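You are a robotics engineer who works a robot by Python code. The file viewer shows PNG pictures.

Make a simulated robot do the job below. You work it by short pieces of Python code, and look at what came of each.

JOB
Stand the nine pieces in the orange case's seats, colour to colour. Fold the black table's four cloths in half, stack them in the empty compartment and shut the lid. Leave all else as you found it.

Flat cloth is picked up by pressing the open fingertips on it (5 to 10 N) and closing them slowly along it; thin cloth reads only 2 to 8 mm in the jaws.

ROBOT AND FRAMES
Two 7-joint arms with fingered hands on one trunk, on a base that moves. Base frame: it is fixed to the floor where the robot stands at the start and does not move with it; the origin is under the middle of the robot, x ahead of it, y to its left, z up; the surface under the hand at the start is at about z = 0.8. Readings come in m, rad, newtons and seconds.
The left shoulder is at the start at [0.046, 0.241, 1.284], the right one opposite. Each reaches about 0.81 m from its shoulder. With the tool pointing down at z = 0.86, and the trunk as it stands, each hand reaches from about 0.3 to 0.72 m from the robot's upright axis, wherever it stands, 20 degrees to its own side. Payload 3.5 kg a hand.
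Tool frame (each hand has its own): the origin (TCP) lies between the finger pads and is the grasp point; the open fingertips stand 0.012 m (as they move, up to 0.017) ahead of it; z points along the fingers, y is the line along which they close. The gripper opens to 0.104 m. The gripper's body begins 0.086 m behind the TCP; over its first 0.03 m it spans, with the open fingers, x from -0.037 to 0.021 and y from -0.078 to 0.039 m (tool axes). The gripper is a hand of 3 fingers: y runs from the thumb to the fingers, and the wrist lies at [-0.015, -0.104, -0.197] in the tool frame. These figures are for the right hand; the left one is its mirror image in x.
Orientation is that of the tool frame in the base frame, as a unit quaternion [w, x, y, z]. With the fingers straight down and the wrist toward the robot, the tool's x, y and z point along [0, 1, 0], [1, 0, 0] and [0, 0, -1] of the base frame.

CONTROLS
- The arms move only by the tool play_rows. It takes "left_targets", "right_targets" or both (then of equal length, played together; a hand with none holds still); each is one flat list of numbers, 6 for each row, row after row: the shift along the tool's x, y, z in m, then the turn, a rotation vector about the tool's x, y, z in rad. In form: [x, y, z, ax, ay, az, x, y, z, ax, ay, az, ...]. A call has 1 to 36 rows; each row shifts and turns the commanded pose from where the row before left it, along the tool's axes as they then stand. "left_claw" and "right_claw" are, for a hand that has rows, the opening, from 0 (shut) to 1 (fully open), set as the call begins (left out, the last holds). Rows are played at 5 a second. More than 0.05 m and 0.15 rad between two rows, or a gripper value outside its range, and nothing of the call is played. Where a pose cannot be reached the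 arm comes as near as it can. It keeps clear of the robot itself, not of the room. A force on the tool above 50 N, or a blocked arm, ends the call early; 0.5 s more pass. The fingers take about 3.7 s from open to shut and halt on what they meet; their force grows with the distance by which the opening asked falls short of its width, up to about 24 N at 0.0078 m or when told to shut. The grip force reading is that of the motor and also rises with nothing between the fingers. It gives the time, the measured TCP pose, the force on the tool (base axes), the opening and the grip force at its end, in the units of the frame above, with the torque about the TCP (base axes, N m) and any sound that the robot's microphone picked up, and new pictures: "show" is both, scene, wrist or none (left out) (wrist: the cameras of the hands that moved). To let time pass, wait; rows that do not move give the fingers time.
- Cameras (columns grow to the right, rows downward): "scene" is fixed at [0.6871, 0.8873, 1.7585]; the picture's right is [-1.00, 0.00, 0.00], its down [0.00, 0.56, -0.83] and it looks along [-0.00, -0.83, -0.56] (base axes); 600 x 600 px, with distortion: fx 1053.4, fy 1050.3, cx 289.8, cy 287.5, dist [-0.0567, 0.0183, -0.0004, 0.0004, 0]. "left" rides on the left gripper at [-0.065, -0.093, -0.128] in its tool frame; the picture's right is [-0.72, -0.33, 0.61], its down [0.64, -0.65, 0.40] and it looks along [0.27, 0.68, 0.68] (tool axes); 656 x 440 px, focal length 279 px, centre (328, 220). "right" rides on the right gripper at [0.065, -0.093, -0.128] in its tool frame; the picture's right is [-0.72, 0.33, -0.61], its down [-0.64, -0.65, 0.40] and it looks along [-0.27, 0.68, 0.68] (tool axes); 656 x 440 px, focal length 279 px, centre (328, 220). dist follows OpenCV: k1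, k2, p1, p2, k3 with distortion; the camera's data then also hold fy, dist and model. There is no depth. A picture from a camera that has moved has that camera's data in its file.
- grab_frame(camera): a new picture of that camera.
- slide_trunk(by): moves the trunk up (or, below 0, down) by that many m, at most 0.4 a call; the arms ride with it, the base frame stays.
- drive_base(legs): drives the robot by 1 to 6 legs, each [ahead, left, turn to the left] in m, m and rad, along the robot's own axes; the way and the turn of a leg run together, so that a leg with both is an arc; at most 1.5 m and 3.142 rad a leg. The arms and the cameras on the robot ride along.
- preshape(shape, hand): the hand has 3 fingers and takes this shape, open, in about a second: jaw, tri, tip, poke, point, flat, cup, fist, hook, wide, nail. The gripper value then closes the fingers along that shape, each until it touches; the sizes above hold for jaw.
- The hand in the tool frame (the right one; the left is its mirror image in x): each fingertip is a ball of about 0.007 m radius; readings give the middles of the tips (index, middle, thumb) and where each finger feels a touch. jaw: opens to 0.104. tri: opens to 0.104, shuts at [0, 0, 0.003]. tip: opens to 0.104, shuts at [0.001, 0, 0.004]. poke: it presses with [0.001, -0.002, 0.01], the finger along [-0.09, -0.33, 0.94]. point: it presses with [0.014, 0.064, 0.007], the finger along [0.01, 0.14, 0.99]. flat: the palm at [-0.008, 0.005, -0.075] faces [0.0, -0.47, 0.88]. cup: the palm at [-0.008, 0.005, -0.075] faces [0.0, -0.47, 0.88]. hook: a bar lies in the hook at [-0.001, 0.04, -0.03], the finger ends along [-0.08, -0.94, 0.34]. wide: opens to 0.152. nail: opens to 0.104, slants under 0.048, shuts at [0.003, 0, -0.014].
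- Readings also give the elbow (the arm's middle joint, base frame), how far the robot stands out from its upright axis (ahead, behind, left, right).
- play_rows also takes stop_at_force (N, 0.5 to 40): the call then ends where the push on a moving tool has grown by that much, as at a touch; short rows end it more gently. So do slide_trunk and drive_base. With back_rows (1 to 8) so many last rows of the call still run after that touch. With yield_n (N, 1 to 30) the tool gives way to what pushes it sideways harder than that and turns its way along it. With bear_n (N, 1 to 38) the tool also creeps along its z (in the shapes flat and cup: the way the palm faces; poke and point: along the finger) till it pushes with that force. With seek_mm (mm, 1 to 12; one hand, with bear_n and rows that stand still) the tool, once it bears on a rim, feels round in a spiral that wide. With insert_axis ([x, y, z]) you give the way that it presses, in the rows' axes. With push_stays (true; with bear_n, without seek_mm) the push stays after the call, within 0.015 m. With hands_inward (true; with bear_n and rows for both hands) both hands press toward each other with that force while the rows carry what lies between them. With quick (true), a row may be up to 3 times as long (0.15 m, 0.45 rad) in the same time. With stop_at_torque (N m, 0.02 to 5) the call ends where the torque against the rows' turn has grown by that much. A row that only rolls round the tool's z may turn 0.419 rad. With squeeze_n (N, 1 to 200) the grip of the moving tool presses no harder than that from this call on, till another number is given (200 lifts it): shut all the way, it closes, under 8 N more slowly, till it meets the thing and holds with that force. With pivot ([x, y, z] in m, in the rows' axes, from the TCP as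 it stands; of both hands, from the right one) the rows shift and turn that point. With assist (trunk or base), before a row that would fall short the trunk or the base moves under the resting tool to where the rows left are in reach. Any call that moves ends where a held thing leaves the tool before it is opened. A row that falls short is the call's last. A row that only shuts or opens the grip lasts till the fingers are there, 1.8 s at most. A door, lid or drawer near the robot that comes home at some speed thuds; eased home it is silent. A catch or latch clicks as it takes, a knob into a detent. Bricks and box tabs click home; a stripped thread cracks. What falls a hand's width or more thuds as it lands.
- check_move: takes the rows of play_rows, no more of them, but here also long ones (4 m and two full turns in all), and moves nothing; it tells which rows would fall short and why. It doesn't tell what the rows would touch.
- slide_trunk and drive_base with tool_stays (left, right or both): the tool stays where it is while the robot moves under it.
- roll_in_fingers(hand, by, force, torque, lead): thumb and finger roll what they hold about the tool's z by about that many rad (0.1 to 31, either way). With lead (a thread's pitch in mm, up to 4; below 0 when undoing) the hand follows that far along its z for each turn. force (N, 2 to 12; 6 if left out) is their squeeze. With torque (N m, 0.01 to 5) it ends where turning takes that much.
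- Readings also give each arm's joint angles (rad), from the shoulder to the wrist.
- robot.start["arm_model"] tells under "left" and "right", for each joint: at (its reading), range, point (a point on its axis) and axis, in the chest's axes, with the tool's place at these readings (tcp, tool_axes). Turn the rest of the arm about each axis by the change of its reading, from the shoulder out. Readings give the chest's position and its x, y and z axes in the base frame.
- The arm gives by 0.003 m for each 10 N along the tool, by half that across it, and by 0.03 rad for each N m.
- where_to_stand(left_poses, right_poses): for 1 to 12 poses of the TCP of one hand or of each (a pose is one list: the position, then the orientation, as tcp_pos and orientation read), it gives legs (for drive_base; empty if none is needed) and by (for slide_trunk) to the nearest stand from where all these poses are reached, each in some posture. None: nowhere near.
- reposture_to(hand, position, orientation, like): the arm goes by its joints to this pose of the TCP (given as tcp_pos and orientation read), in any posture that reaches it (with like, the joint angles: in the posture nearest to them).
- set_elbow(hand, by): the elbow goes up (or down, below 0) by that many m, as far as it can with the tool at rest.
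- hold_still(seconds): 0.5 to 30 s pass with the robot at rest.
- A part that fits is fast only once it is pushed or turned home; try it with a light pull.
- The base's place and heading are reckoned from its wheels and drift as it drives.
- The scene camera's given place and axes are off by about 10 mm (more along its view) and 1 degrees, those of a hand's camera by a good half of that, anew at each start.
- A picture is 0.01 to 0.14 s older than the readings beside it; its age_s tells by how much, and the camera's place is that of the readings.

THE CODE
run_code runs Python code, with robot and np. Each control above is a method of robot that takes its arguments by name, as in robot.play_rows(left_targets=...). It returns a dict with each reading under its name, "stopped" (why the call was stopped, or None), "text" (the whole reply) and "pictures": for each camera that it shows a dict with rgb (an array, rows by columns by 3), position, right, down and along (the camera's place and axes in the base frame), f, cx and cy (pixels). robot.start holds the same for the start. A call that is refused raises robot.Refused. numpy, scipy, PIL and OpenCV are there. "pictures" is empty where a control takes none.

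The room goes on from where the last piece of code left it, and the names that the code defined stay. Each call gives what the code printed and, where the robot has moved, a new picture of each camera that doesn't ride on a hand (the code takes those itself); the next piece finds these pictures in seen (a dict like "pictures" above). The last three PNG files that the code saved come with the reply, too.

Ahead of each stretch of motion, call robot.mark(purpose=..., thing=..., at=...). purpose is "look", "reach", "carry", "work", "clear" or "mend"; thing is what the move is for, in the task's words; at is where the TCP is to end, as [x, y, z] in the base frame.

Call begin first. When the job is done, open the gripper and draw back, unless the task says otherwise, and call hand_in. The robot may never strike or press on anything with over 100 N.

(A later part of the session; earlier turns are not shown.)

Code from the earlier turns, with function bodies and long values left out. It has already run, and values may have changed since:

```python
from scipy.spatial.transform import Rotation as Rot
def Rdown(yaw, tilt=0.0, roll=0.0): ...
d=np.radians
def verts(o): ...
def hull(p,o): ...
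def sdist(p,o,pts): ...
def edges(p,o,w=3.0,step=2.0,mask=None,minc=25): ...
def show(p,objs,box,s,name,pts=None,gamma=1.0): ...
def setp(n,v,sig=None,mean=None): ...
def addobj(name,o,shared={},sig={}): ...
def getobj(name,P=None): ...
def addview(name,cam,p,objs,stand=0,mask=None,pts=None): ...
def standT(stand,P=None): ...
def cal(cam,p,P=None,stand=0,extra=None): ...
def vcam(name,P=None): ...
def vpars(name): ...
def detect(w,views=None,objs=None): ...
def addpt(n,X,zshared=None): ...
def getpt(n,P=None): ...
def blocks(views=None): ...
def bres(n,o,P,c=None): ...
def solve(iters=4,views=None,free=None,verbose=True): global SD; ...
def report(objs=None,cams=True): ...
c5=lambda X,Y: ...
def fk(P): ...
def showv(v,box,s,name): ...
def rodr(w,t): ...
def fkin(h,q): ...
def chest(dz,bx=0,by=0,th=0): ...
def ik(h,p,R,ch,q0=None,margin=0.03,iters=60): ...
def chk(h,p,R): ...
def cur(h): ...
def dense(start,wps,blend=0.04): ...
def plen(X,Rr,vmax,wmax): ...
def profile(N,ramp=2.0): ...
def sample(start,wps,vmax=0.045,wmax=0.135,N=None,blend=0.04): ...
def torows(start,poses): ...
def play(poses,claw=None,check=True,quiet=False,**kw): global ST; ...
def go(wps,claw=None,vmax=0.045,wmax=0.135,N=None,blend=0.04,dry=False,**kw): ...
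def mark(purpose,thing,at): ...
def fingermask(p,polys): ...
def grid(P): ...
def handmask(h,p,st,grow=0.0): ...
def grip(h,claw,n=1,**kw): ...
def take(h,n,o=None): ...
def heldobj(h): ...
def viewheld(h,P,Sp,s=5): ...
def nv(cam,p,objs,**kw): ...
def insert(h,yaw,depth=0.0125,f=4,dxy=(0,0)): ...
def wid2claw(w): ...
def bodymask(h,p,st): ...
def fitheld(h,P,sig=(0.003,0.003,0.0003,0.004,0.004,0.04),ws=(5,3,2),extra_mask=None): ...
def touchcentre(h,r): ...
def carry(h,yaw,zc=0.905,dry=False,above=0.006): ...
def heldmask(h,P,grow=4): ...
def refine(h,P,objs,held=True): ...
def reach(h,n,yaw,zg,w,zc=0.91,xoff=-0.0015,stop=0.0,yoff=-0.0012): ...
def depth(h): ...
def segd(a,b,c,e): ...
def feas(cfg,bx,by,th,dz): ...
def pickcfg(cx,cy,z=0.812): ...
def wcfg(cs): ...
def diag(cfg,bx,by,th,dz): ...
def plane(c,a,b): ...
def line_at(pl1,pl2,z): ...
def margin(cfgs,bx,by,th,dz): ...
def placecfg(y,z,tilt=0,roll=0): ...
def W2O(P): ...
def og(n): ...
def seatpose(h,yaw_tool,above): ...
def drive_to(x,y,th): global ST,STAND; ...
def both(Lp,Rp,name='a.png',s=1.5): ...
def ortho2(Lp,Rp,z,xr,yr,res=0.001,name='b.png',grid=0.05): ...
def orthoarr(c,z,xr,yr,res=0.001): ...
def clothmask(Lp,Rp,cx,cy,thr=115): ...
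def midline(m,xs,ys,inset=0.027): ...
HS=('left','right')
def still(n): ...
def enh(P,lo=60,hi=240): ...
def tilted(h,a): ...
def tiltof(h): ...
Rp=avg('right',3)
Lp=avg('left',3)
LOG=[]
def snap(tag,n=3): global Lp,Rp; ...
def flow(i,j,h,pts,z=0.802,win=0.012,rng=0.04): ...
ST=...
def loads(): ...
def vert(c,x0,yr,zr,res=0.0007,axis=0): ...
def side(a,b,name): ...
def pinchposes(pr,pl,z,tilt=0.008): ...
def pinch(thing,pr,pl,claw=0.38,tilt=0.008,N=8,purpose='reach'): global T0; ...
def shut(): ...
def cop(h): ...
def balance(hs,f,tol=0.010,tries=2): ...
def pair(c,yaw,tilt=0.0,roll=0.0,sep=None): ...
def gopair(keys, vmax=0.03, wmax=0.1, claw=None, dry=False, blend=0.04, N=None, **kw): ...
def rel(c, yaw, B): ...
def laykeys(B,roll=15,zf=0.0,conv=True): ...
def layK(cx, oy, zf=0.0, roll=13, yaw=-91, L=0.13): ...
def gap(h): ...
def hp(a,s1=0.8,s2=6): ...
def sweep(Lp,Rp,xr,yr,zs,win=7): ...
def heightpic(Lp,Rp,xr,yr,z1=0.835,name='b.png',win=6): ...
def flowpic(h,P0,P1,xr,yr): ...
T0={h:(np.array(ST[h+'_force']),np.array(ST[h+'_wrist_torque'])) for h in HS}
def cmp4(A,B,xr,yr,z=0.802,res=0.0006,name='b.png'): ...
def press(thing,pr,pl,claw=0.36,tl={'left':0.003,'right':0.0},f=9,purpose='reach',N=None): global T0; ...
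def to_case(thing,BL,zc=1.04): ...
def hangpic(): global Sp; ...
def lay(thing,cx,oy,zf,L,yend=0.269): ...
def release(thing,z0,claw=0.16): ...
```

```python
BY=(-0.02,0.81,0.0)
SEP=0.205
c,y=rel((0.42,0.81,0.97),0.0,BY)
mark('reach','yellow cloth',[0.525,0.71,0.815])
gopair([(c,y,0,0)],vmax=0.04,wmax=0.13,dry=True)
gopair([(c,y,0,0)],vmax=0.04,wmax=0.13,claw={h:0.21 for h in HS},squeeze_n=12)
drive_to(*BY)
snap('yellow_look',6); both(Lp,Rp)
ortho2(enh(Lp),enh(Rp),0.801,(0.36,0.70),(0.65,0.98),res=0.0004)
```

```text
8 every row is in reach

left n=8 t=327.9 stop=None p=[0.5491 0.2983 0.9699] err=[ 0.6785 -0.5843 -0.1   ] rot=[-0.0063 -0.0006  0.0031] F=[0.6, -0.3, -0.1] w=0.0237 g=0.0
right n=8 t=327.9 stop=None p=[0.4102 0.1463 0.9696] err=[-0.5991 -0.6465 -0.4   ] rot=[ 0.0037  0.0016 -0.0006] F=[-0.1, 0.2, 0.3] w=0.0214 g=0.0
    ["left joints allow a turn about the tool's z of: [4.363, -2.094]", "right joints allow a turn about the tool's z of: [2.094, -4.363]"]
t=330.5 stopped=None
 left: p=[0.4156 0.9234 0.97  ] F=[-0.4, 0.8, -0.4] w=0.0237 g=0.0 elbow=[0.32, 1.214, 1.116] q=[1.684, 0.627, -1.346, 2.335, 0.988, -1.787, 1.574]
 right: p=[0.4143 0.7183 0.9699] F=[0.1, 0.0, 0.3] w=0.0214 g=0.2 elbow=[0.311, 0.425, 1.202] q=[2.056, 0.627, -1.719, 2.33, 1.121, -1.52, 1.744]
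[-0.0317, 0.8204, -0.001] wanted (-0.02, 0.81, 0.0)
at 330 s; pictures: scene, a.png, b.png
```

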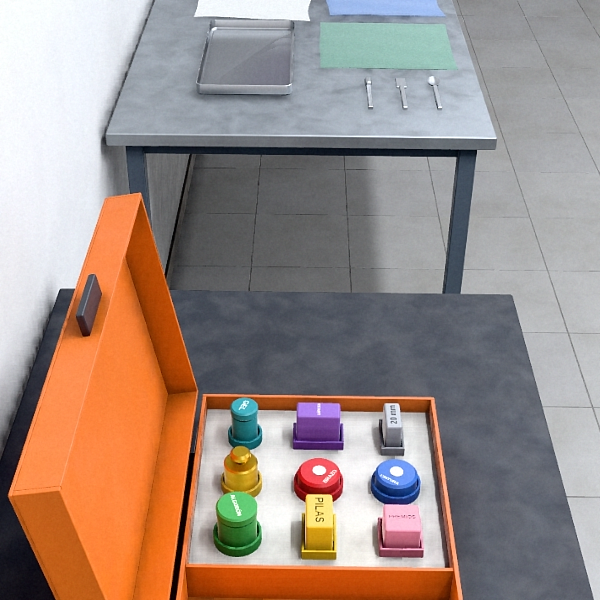

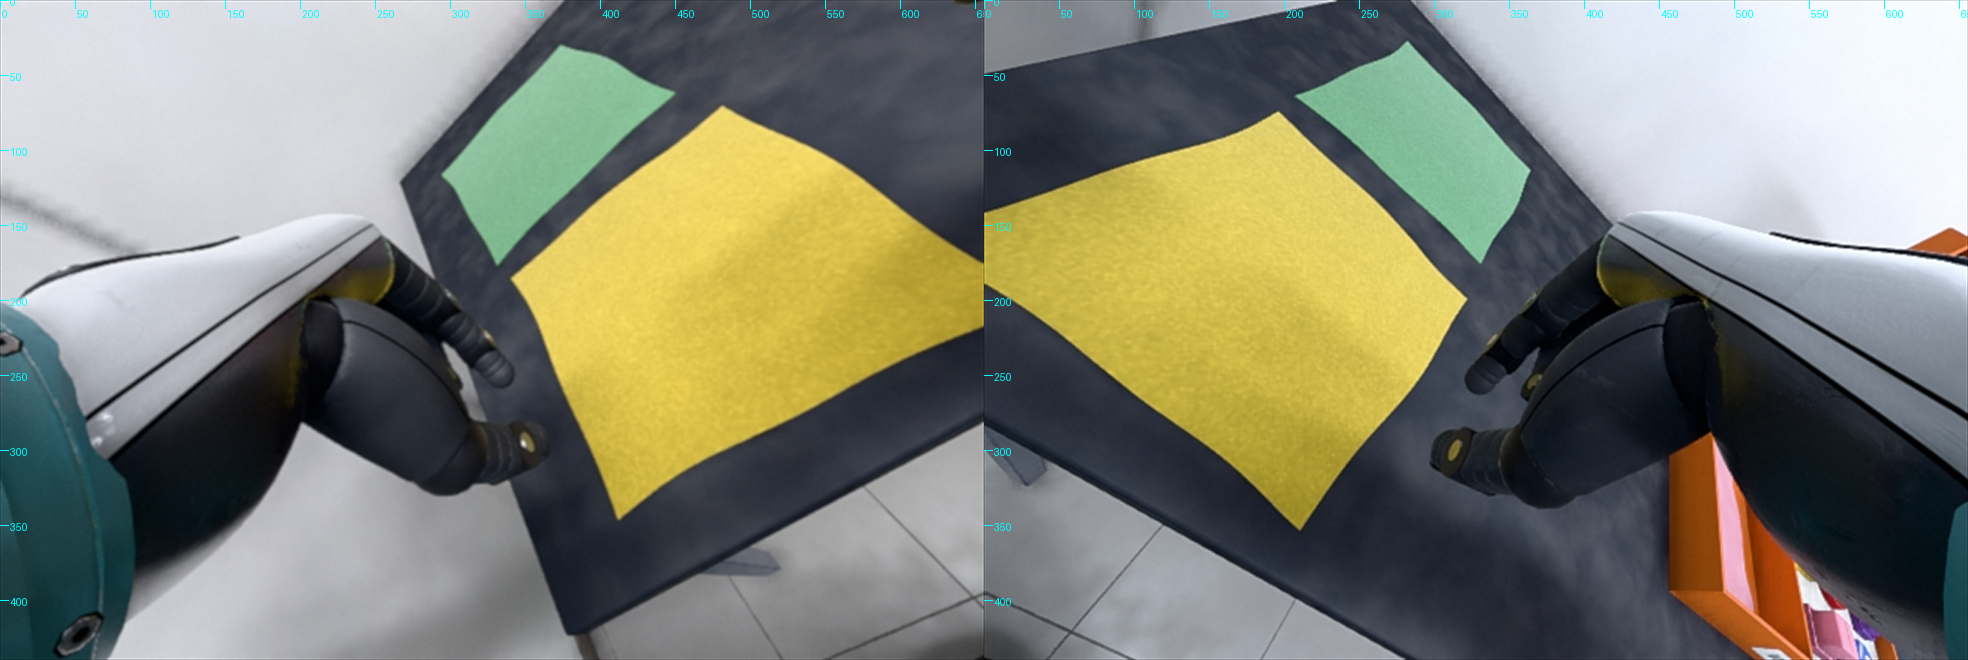

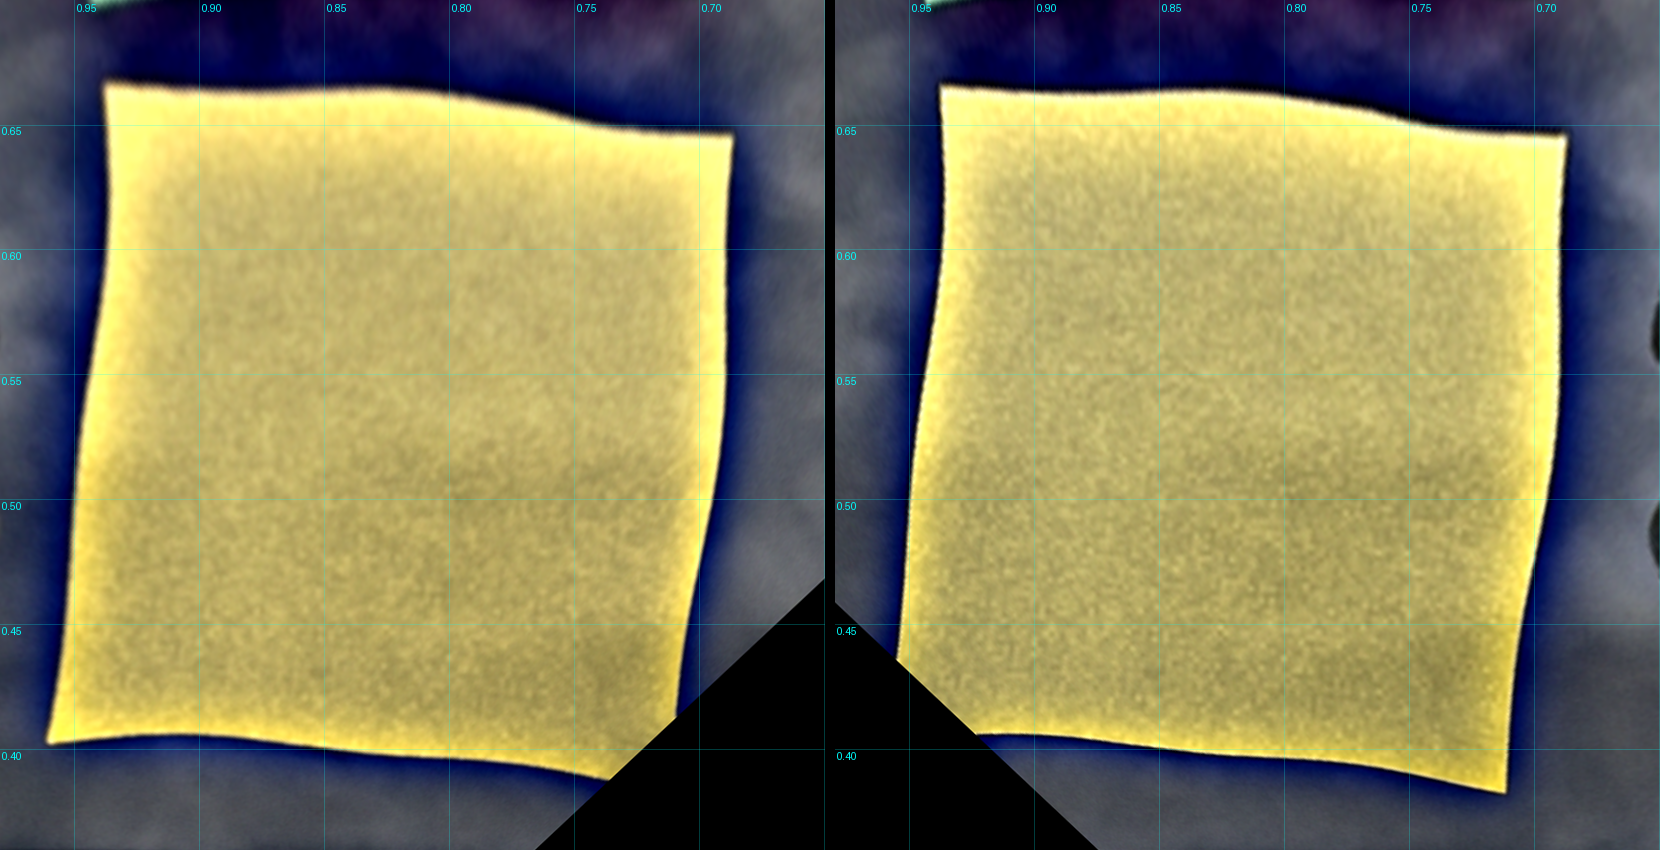

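```python
m,xs,ys=clothmask(Lp,Rp,0.525,0.82)
(pr,pl),cs=midline(m,xs,ys,inset=0.020); e=(pl-pr)/np.linalg.norm(pl-pr); n=np.array([e[1],-e[0]])
pr=pr-0.0045*n; pl=pl-0.0045*n; print(pr,pl,np.linalg.norm(pl-pr))
press('yellow cloth',pr,pl,claw=0.22,tl={'left':0.0,'right':-0.003},N=8); both(Lp,Rp)
```

```text
span 0.26
span 0.2595
corners [[0.645, 0.687], [0.384, 0.713], [0.403, 0.96], [0.666, 0.938]] area 0.06582199999999999 len 0.2538846443277832
[0.512  0.7134] [0.531  0.9264] 0.21389276197135046
right n=9 t=333.3 stop=None p=[0.5132 0.7126 0.8165] err=[ 1.1856 -0.7579  1.    ] rot=[ 0.004  -0.0018 -0.0003] F=[-0.8, -0.1, 0.3] w=0.0232 g=0.1
left n=9 t=333.3 stop=None p=[0.5308 0.9267 0.8157] err=[-0.1963  0.2933  0.2   ] rot=[-0.0001 -0.0028  0.0026] F=[0.0, 0.6, 0.0] w=0.0247 g=0.0
    ["left joints allow a turn about the tool's z of: [2.269, -2.269]", "right joints allow a turn about the tool's z of: [2.094, -0.873]"]
left n=6 t=335.0 stop=None p=[0.5315 0.9266 0.8121] err=[ 0.7 -0.1 -3.6] rot=[-0.0028  0.0001 -0.0028] F=[0.6, 0.8, 8.2] w=0.0227 g=0.2
right n=6 t=335.0 stop=None p=[0.513  0.7133 0.812 ] err=[-0.2  0.7 -4.5] rot=[ 0.0014 -0.0015  0.0028] F=[-1.0, -0.6, 9.0] w=0.0236 g=0.0
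    ['left_mean force: [-1.75, 1.41, 7.24]', 'right_mean force: [-0.5, -0.51, 7.06]', 'right_touch: [[0.0027, 0.0193, 0.0124], -, -]', "left joints allow a turn about the tool's z of: [2.269, -2.269]", "right joints allow a turn about the tool's z of: [2.443, -0.873]"]
  left dF [0.6 0.2 8.2] dT [0.02 0.09 0.01] [[0.0002, 0.0175, 0.0024], [0.0091, -0.0033, -0.0479], [-0.0005, -0.0176, 0.0035]] None (0.003, -0.0027)
  right dF [-0.2 -0.5  8.7] dT [-0.01  0.24  0.04] [[-0.0001, 0.0177, 0.0045], [-0.0089, -0.0039, -0.0467], [-0.0005, -0.0193, 0.0023]] [[0.0027, 0.0193, 0.0124], None, None] (-0.0002, 0.0057)
cop [np.float64(-0.012), np.float64(-0.0272)]
at 335 s; pictures: scene, a.png
```

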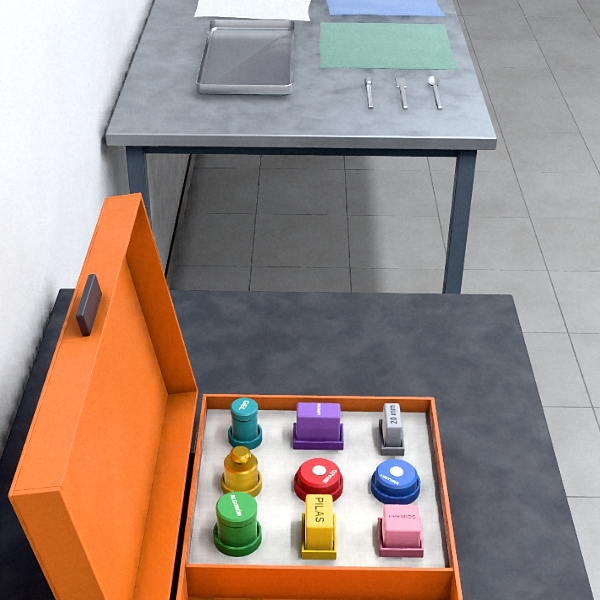

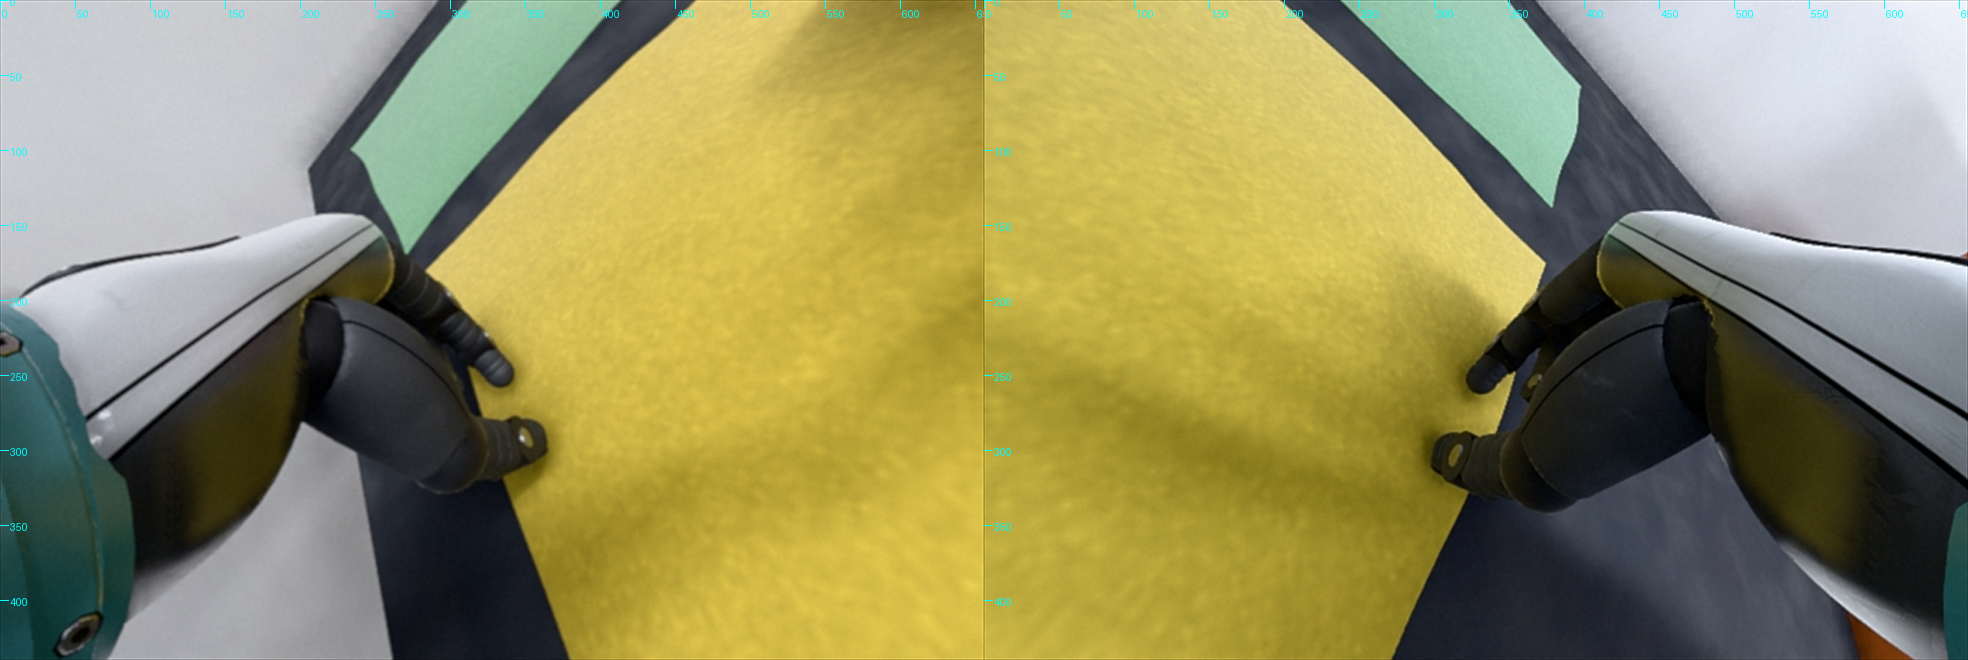

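```python
L1,R1=Lp,Rp
play({'left':[tilted('left',-0.002)]*2,'right':[tilted('right',-0.0045)]*2},check=False,bear_n=9,quiet=True); cc=[round(cop(h),4) for h in HS]; print('cop',cc,[ST.get(h+'_touch') for h in HS])
if max(abs(v) for v in cc)<0.0165:
    play(still(5),claw={h:0 for h in HS},check=False,bear_n=9,squeeze_n=12); loads(); print([gap(h) for h in HS])
    play(still(2),check=False,bear_n=3,squeeze_n=6,quiet=True); print([gap(h) for h in HS])
    snap('closed',3); both(Lp,Rp); cmp4((L1,R1),(Lp,Rp),(0.40,0.68),(0.67,0.97))
```

```text
cop [np.float64(0.0005), np.float64(-0.0309)] [None, [[0.0033, 0.0193, 0.0122], None, None]]
at 336 s; pictures: scene
```

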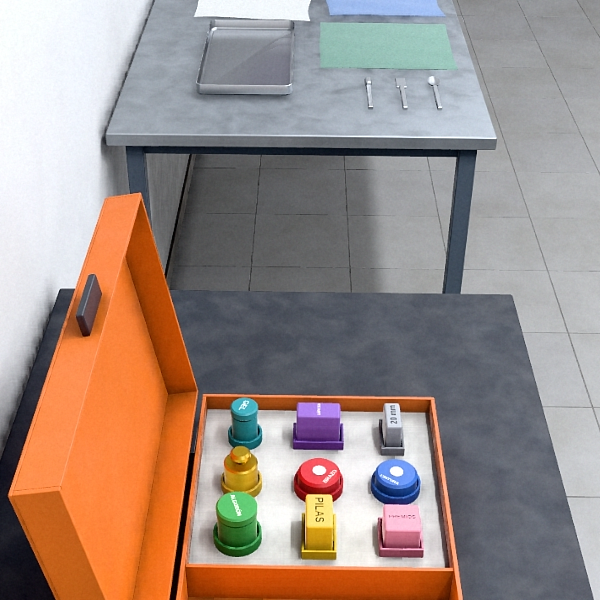

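```python
loads()
play({'left':[cur('left')]*2,'right':[tilted('right',-0.004)]*2},check=False,bear_n=9,quiet=True); cc=[round(cop(h),4) for h in HS]; print('cop',cc); loads()
```

```text
left dF [ 0.9  0.8 10.1] dT [ 0.04 -0.02 -0.02] [[-0.0005, 0.0174, 0.0046], [0.009, -0.0039, -0.0467], [0.0005, -0.0189, 0.0028]] None (0.01, -0.001)
  right dF [ 0.2 -1.6  7.6] dT [0.02 0.23 0.05] [[-0.0003, 0.0198, 0.0043], [-0.0089, -0.0039, -0.0467], [0.0005, -0.0188, 0.0032]] [[0.0033, 0.0193, 0.0122], None, None] (-0.0016, 0.0042)
cop [np.float64(-0.0123), np.float64(-0.0074)]
  left dF [2.3 0.4 8.8] dT [0.01 0.08 0.  ] [[-0.0005, 0.0202, 0.004], [0.009, -0.0039, -0.0467], [0.0005, -0.0189, 0.0028]] [None, None, [-0.0038, -0.0231, 0.0127]] (0.0072, -0.0039)
  right dF [-0.6 -1.  10. ] dT [ 0.02  0.08 -0.06] [[-0.0006, 0.0183, 0.0041], [-0.0089, -0.0039, -0.0467], [0.0022, -0.0191, 0.0024]] [[0.0041, 0.0201, 0.0118], None, None] (-0.0059, 0.0054)
at 337 s; pictures: scene
```

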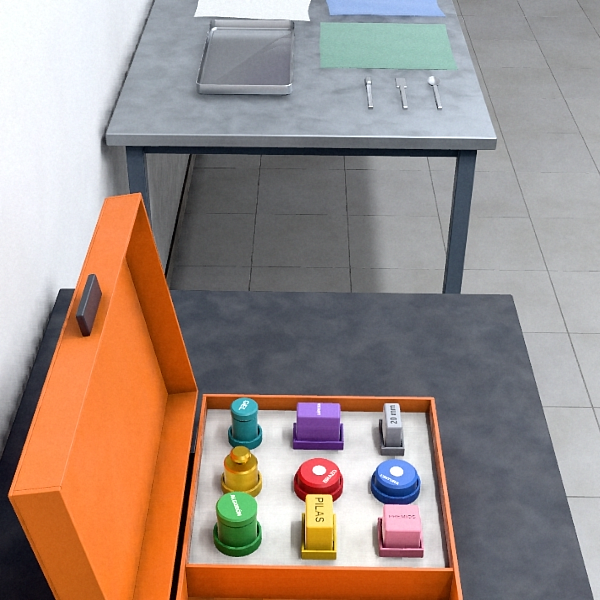

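```python
play({'left':[tilted('left',-0.0015)]*5,'right':[tilted('right',-0.001)]*5},claw={h:0 for h in HS},check=False,bear_n=9,squeeze_n=12); loads(); print([gap(h) for h in HS])
play(still(2),check=False,bear_n=3,squeeze_n=6,quiet=True); print([gap(h) for h in HS],ST['stopped'])
snap('closed',3); both(Lp,Rp); cmp4((L1,R1),(Lp,Rp),(0.40,0.68),(0.67,0.97))
```

```text
left n=5 t=338.3 stop=None p=[0.5326 0.9262 0.8127] err=[ 0.2 -0.3  0. ] rot=[ 0.0053 -0.0074 -0.0028] F=[3.0, -0.2, 7.5] w=0.0068 g=0.1
right n=5 t=338.3 stop=None p=[0.5129 0.7131 0.8118] err=[-0.3  0.2 -0.4] rot=[-0.0001 -0.001  -0.    ] F=[-2.0, 0.6, 9.2] w=0.0028 g=11.8
    ['left_mean force: [2.53, 0.23, 8.63]', 'left_touch: [[-0.003, 0.0212, 0.0124], -, -]', 'right_mean force: [1.1, 0.33, 8.24]', "left joints allow a turn about the tool's z of: [2.269, -2.269]", "right joints allow a turn about the tool's z of: [2.269, -0.873]"]
  left dF [ 3.  -0.8  7.5] dT [ 0.   -0.17  0.01] [[0.0002, 0.019, 0.0054], [0.009, -0.0039, -0.0467], [0.0004, -0.0044, 0.0024]] [[-0.003, 0.0212, 0.0124], None, None] (0.0127, 0.002)
  right dF [-1.2  0.7  8.9] dT [-0.02  0.26 -0.02] [[0.0021, 0.0017, 0.0043], [-0.0094, -0.0041, -0.047], [0.0003, -0.0162, 0.0029]] None (-0.0059, 0.0054)
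[0.0236, 0.018]
[0.0161, 0.0109] None
at 339 s; pictures: scene, a.png, b.png
```

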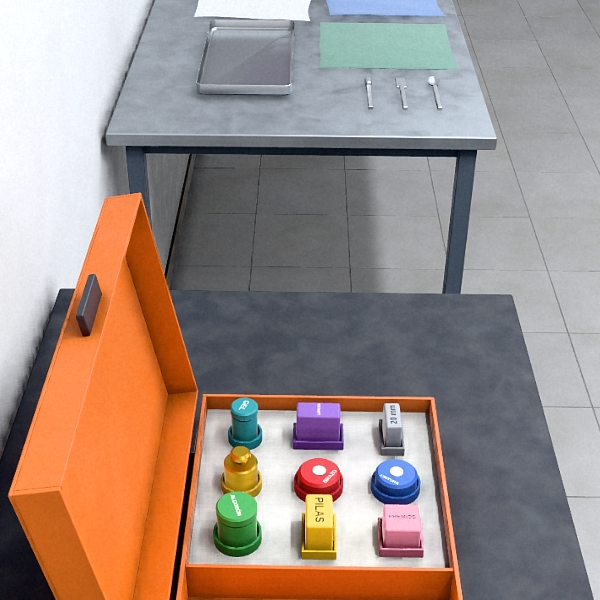

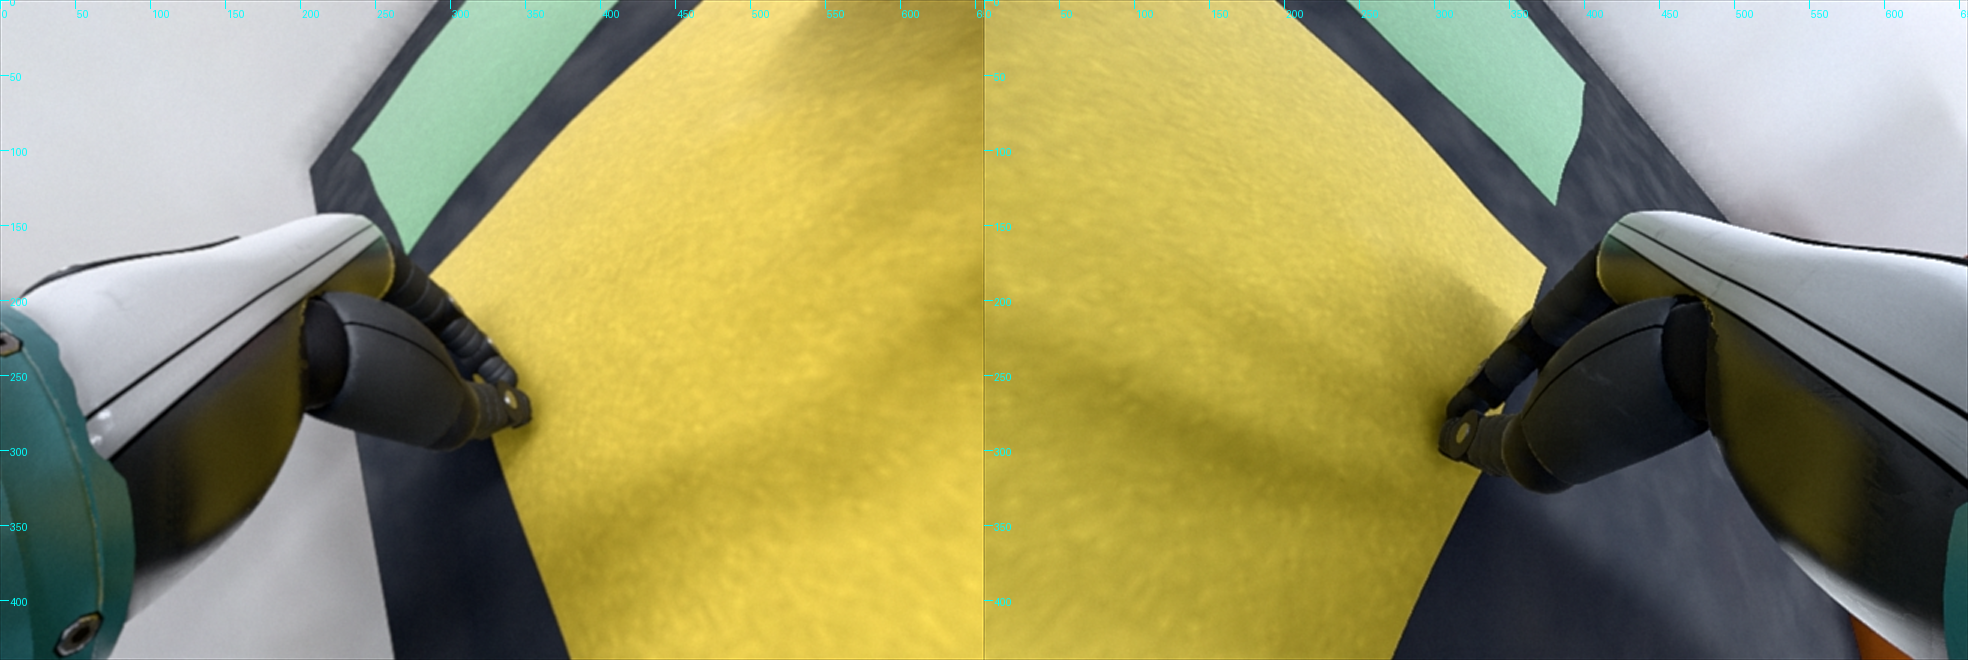

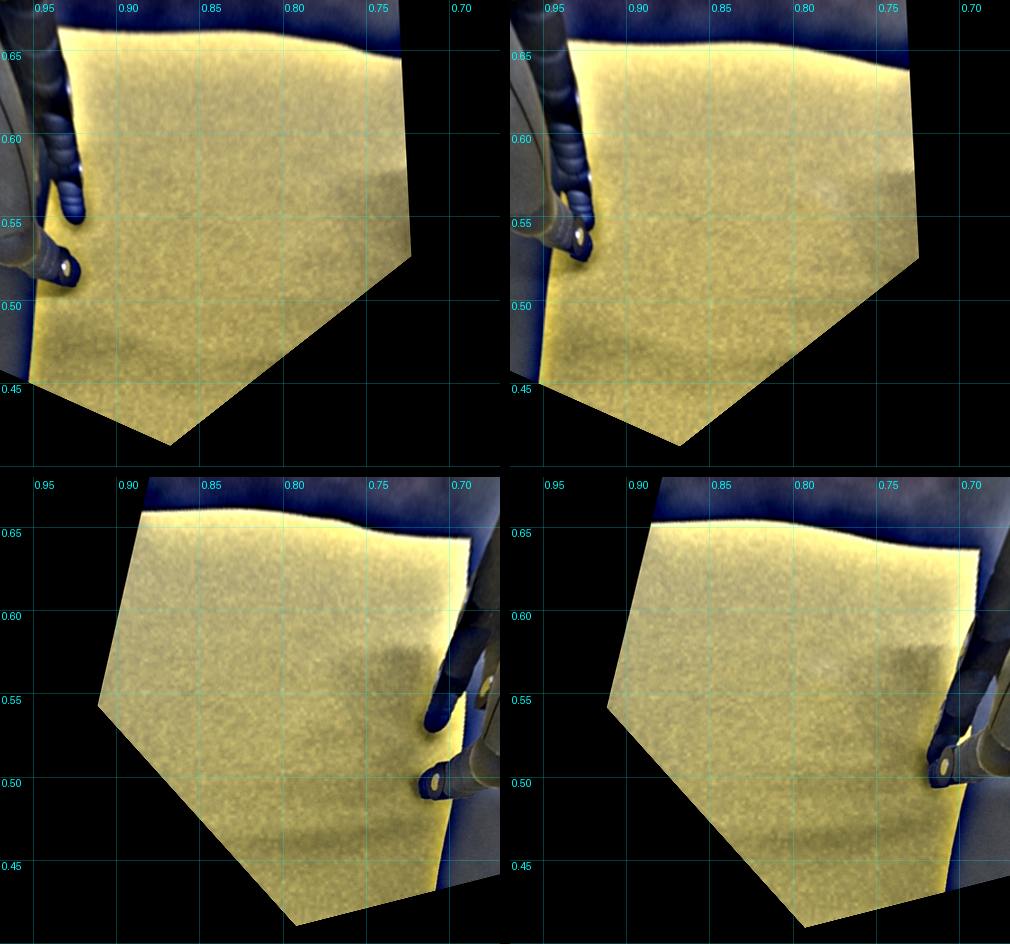

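```python
def ridge(thing,pr,pl,push=0.032,claw=0.42,tilt=-0.08,lift=False,purpose='reach',N=None):
    # pr, pl: where each forefinger is to touch
    global T0,NV
    e=(pl-pr)/np.linalg.norm(pl-pr); NV=np.array([e[1],-e[0],0]); yaw=np.arctan2(NV[1],NV[0]); R=Rdown(yaw,tilt)
    yi=0.0078+0.0518*claw+0.002
    Q={'right':np.r_[pr,0.8035]-R@np.array([0.003,yi,0.012]),'left':np.r_[pl,0.8035]-R@np.array([-0.003,yi,0.012])}
    mark(purpose,thing,Q['right'])
    if lift:
        ps={}
        for h in HS:
            p,R0=cur(h); a=p+[0,0,0.012]; b=Q[h]+[0,0,0.008]
            ps[h]=[(p+[0,0,0.008],R0),(a,R0)]+[(a+(b-a)*f,R0@Rot.from_rotvec(Rot.from_matrix(R0.T@R).as_rotvec()*f).as_matrix()) for f in (0.25,0.5,0.75,1,1)]+[(Q[h],R)]
        play(ps,claw={h:claw for h in HS},squeeze_n=7)
    else:
        go({h:[(Q[h]+[0,0,0.03],R,0.022),(Q[h],R)] for h in HS},claw={h:claw for h in HS},vmax=0.03,N=N,squeeze_n=7)
    T0={h:(np.array(ST[h+'_force']),np.array(ST[h+'_wrist_torque'])) for h in HS}
    mark('work',thing,Q['right']-push*NV)
    play(still(4),check=False,bear_n=8,quiet=True); loads(); snap('pressed',3)
    play({h:[(cur(h)[0]-NV*push*f,cur(h)[1]) for f in (0.08,0.25,0.45,0.65,0.85,1.0)] for h in HS},bear_n=8); loads()
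    snap('pushed',4); both(Lp,Rp)
ridge('yellow cloth',pr+0.0065*n+0.003*e,pl+0.0065*n-0.003*e,lift=True,purpose='mend')
cmp4(LOG[-2][1:3],(Lp,Rp),(0.38,0.68),(0.67,0.97))
```

```text
left n=8 t=341.3 stop=None p=[0.5073 0.9289 0.8156] err=[ 0.2052  0.3638 -2.3834] rot=[-0.0034  0.0023  0.0012] F=[0.3, -0.3, -0.1] w=0.044 g=0.0
right n=8 t=341.3 stop=None p=[0.4891 0.7144 0.8161] err=[ 0.987  -1.0874 -1.8834] rot=[-0.0037 -0.0033 -0.0002] F=[-0.1, 0.2, 0.2] w=0.0435 g=0.0
    ["left joints allow a turn about the tool's z of: [2.443, -2.443]", "right joints allow a turn about the tool's z of: [2.094, -0.873]"]
  left dF [0.2 1.5 9.1] dT [-0.1  -0.29  0.01] [[0.0007, 0.0284, 0.0033], [0.0085, -0.0038, -0.0469], [0.0003, -0.0301, 0.0033]] None (-0.0677, -0.0057)
  right dF [ 0.6 -1.   8.1] dT [ 0.   -0.22 -0.01] [[-0.0005, 0.0288, 0.0041], [-0.0089, -0.0038, -0.0473], [-0.0002, -0.0298, 0.0033]] [[0.0033, 0.0308, 0.0122], None, None] (-0.0637, -0.0015)
left n=6 t=344.3 stop=None p=[0.4768 0.9304 0.8137] err=[ 1.3737 -0.3398 -0.8   ] rot=[-0.0014  0.0015 -0.0028] F=[4.1, 0.4, 5.5] w=0.0447 g=0.0
right n=6 t=344.3 stop=None p=[0.4593 0.7172 0.8137] err=[ 2.1737 -0.1398  0.1   ] rot=[0. 0. 0.] F=[4.1, 0.3, 5.8] w=0.0423 g=0.0
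    ['right_touch: [[0.0028, 0.0283, 0.0114], -, -]', "left joints allow a turn about the tool's z of: [3.665, -2.094]", "right joints allow a turn about the tool's z of: [1.745, -1.047]"]
  left dF [3.8 0.7 5.6] dT [-0.16 -0.18 -0.04] [[0.0, 0.0266, 0.0034], [0.0085, -0.0038, -0.0469], [0.0003, -0.0301, 0.0033]] None (-0.0691, -0.0073)
  right dF [4.2 0.1 5.6] dT [ 0.01 -0.1  -0.01] [[0.0, 0.0267, 0.0049], [-0.0089, -0.0038, -0.0473], [-0.0002, -0.0298, 0.0033]] [[0.0028, 0.0283, 0.0114], None, None] (-0.0637, -0.0015)
at 344 s; pictures: scene, a.png, b.png
```

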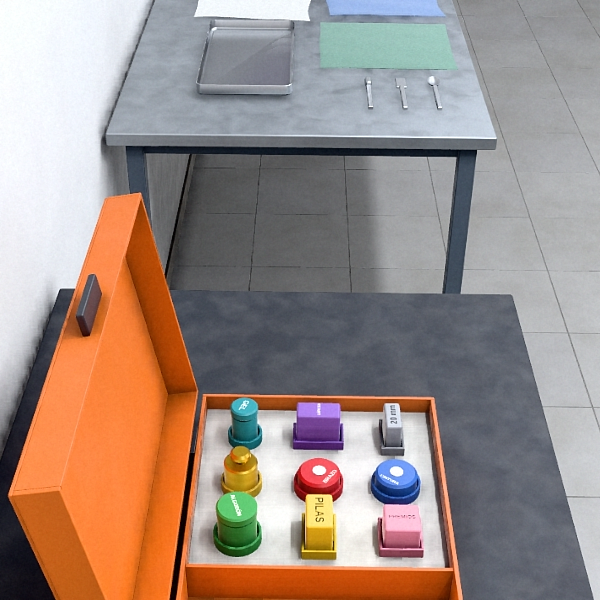

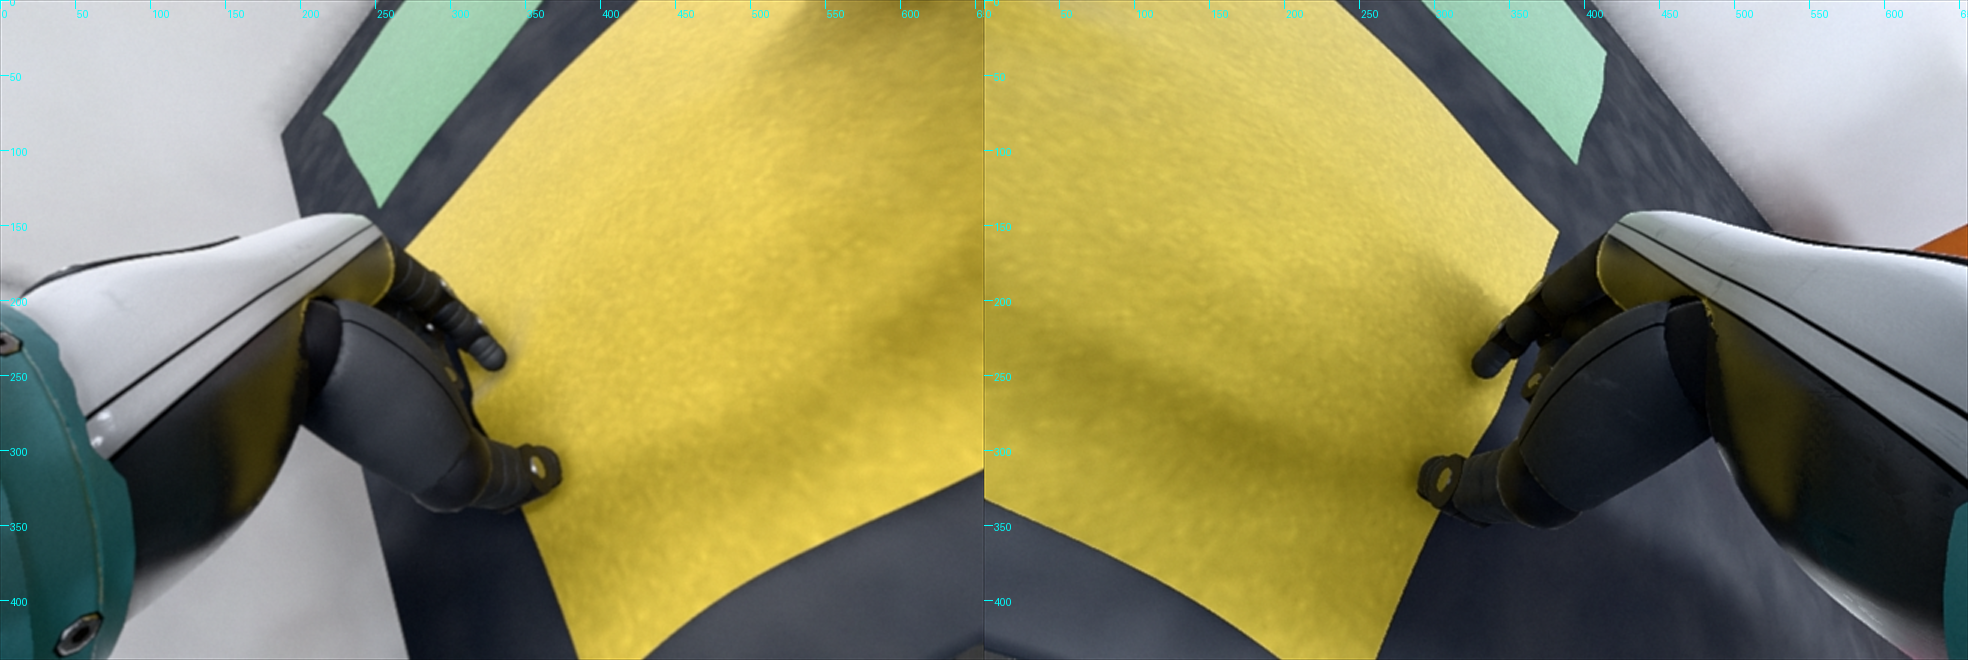

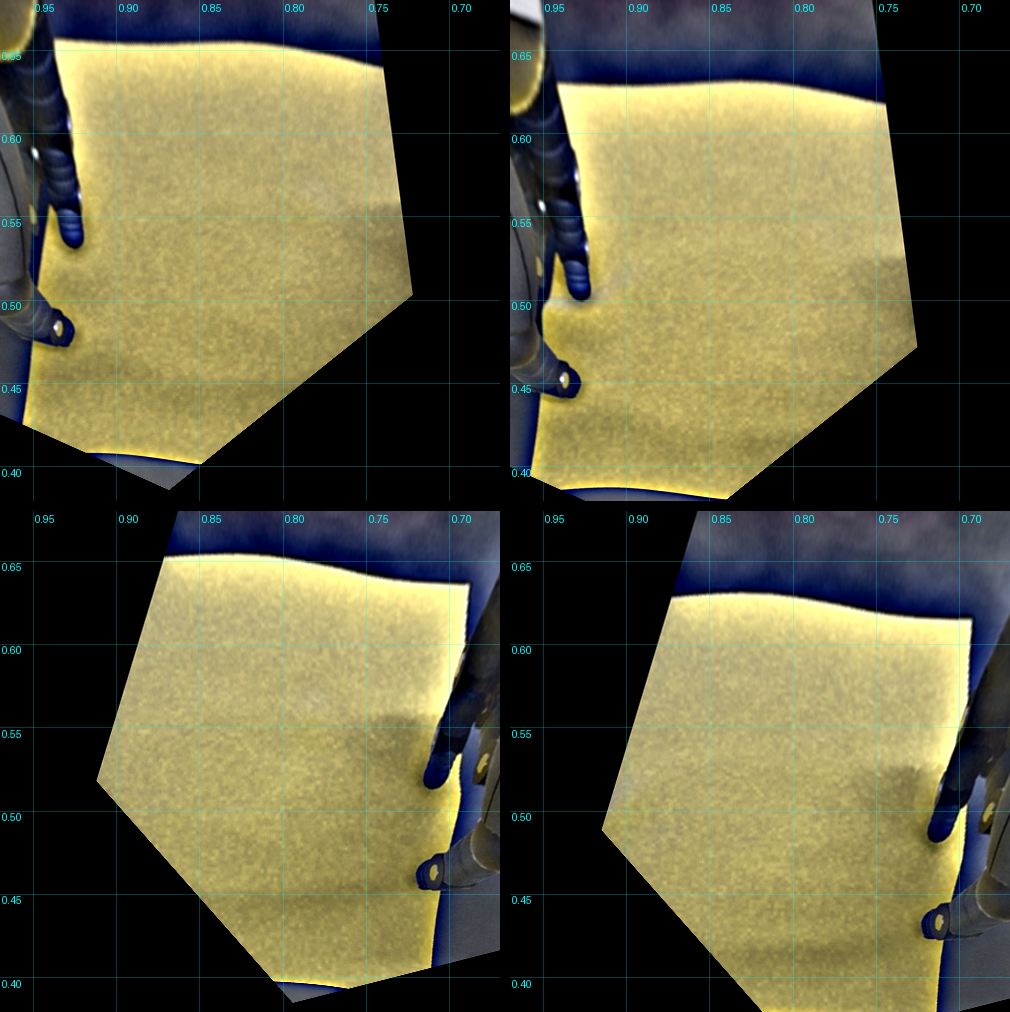

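```python
def level(f,tries=3,tol=0.006):
    for k in range(tries):
        c={h:cop(h)+0.002 for h in HS}; print('  cop',{h:round(v,4) for h,v in c.items()})
        if all(abs(v)<tol for v in c.values()): return
        play({h:[tilted(h,float(np.clip(c[h]*f*0.024,-0.011,0.011)) if abs(c[h])>=tol*0.7 else 0)]*2 for h in HS},check=False,bear_n=f,quiet=True)
    print('  cop',{h:round(cop(h)+0.002,4) for h in HS})
pr=np.array([0.484,0.7165]); pl=np.array([0.503,0.929]); yaw=np.arctan2(*(pl-pr)[::-1])-np.pi/2
PP={'right':(np.r_[pr,0.8175],Rdown(yaw,-0.004)),'left':(np.r_[pl,0.8175],Rdown(yaw,0.0))}
mark('mend','yellow cloth',PP['right'][0])
ps={}
for h in HS:
    p,Ra=cur(h); q,R=PP[h]; a=p+[0,0,0.012]; b=q+[0,0,0.007]
    ps[h]=[(p+[0,0,0.009],Ra)]+[(a+(b-a)*f,Ra@Rot.from_rotvec(Rot.from_matrix(Ra.T@R).as_rotvec()*f).as_matrix()) for f in (0.2,0.6,1)]+[(q,R)]
play(ps,claw={h:0.26 for h in HS},squeeze_n=16)
T0={h:(np.array(ST[h+'_force']),np.array(ST[h+'_wrist_torque'])) for h in HS}
play(still(6),check=False,bear_n=16,quiet=True); level(16); loads()
snap('pressed',3); L1,R1=Lp,Rp; both(Lp,Rp); ortho2(enh(Lp),enh(Rp),0.802,(0.36,0.66),(0.67,0.97),res=0.0005)
```

```text
left n=5 t=345.8 stop=None p=[0.5    0.93   0.8139] err=[-3.   1.  -3.6] rot=[ 0.0092  0.0166 -0.0028] F=[0.0, 0.5, 0.0] w=0.0296 g=0.1
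right n=5 t=345.8 stop=None p=[0.4816 0.7167 0.8142] err=[-2.4  0.2 -3.3] rot=[-0.0008  0.0173  0.0001] F=[-0.3, 0.1, 0.3] w=0.0263 g=0.1
    ["left joints allow a turn about the tool's z of: [3.491, -2.094]", "right joints allow a turn about the tool's z of: [1.745, -1.047]"]
  cop {'left': np.float64(0.0145), 'right': np.float64(0.0133)}
  cop {'left': np.float64(0.0128), 'right': np.float64(0.0046)}
  cop {'left': np.float64(0.0157), 'right': np.float64(0.0088)}
  cop {'left': np.float64(0.0073), 'right': np.float64(0.0087)}
  left dF [ 2.  -0.3 17.9] dT [-0.03 -0.12  0.  ] [[0.0006, 0.0166, 0.004], [0.0088, -0.0042, -0.0502], [-0.0013, -0.0161, 0.0019]] [[-0.0025, 0.0193, 0.0122], None, [-0.0049, -0.0189, 0.0111]] (0.0182, 0.0051)
  right dF [-1.3 -1.3 15.6] dT [ 0.   -0.09 -0.02] [[0.0005, 0.0202, 0.0034], [-0.0089, -0.0038, -0.0473], [-0.0002, -0.0212, 0.0025]] [[0.0032, 0.0224, 0.0118], None, None] (-0.0028, -0.0001)
at 350 s; pictures: scene, a.png, b.png
```

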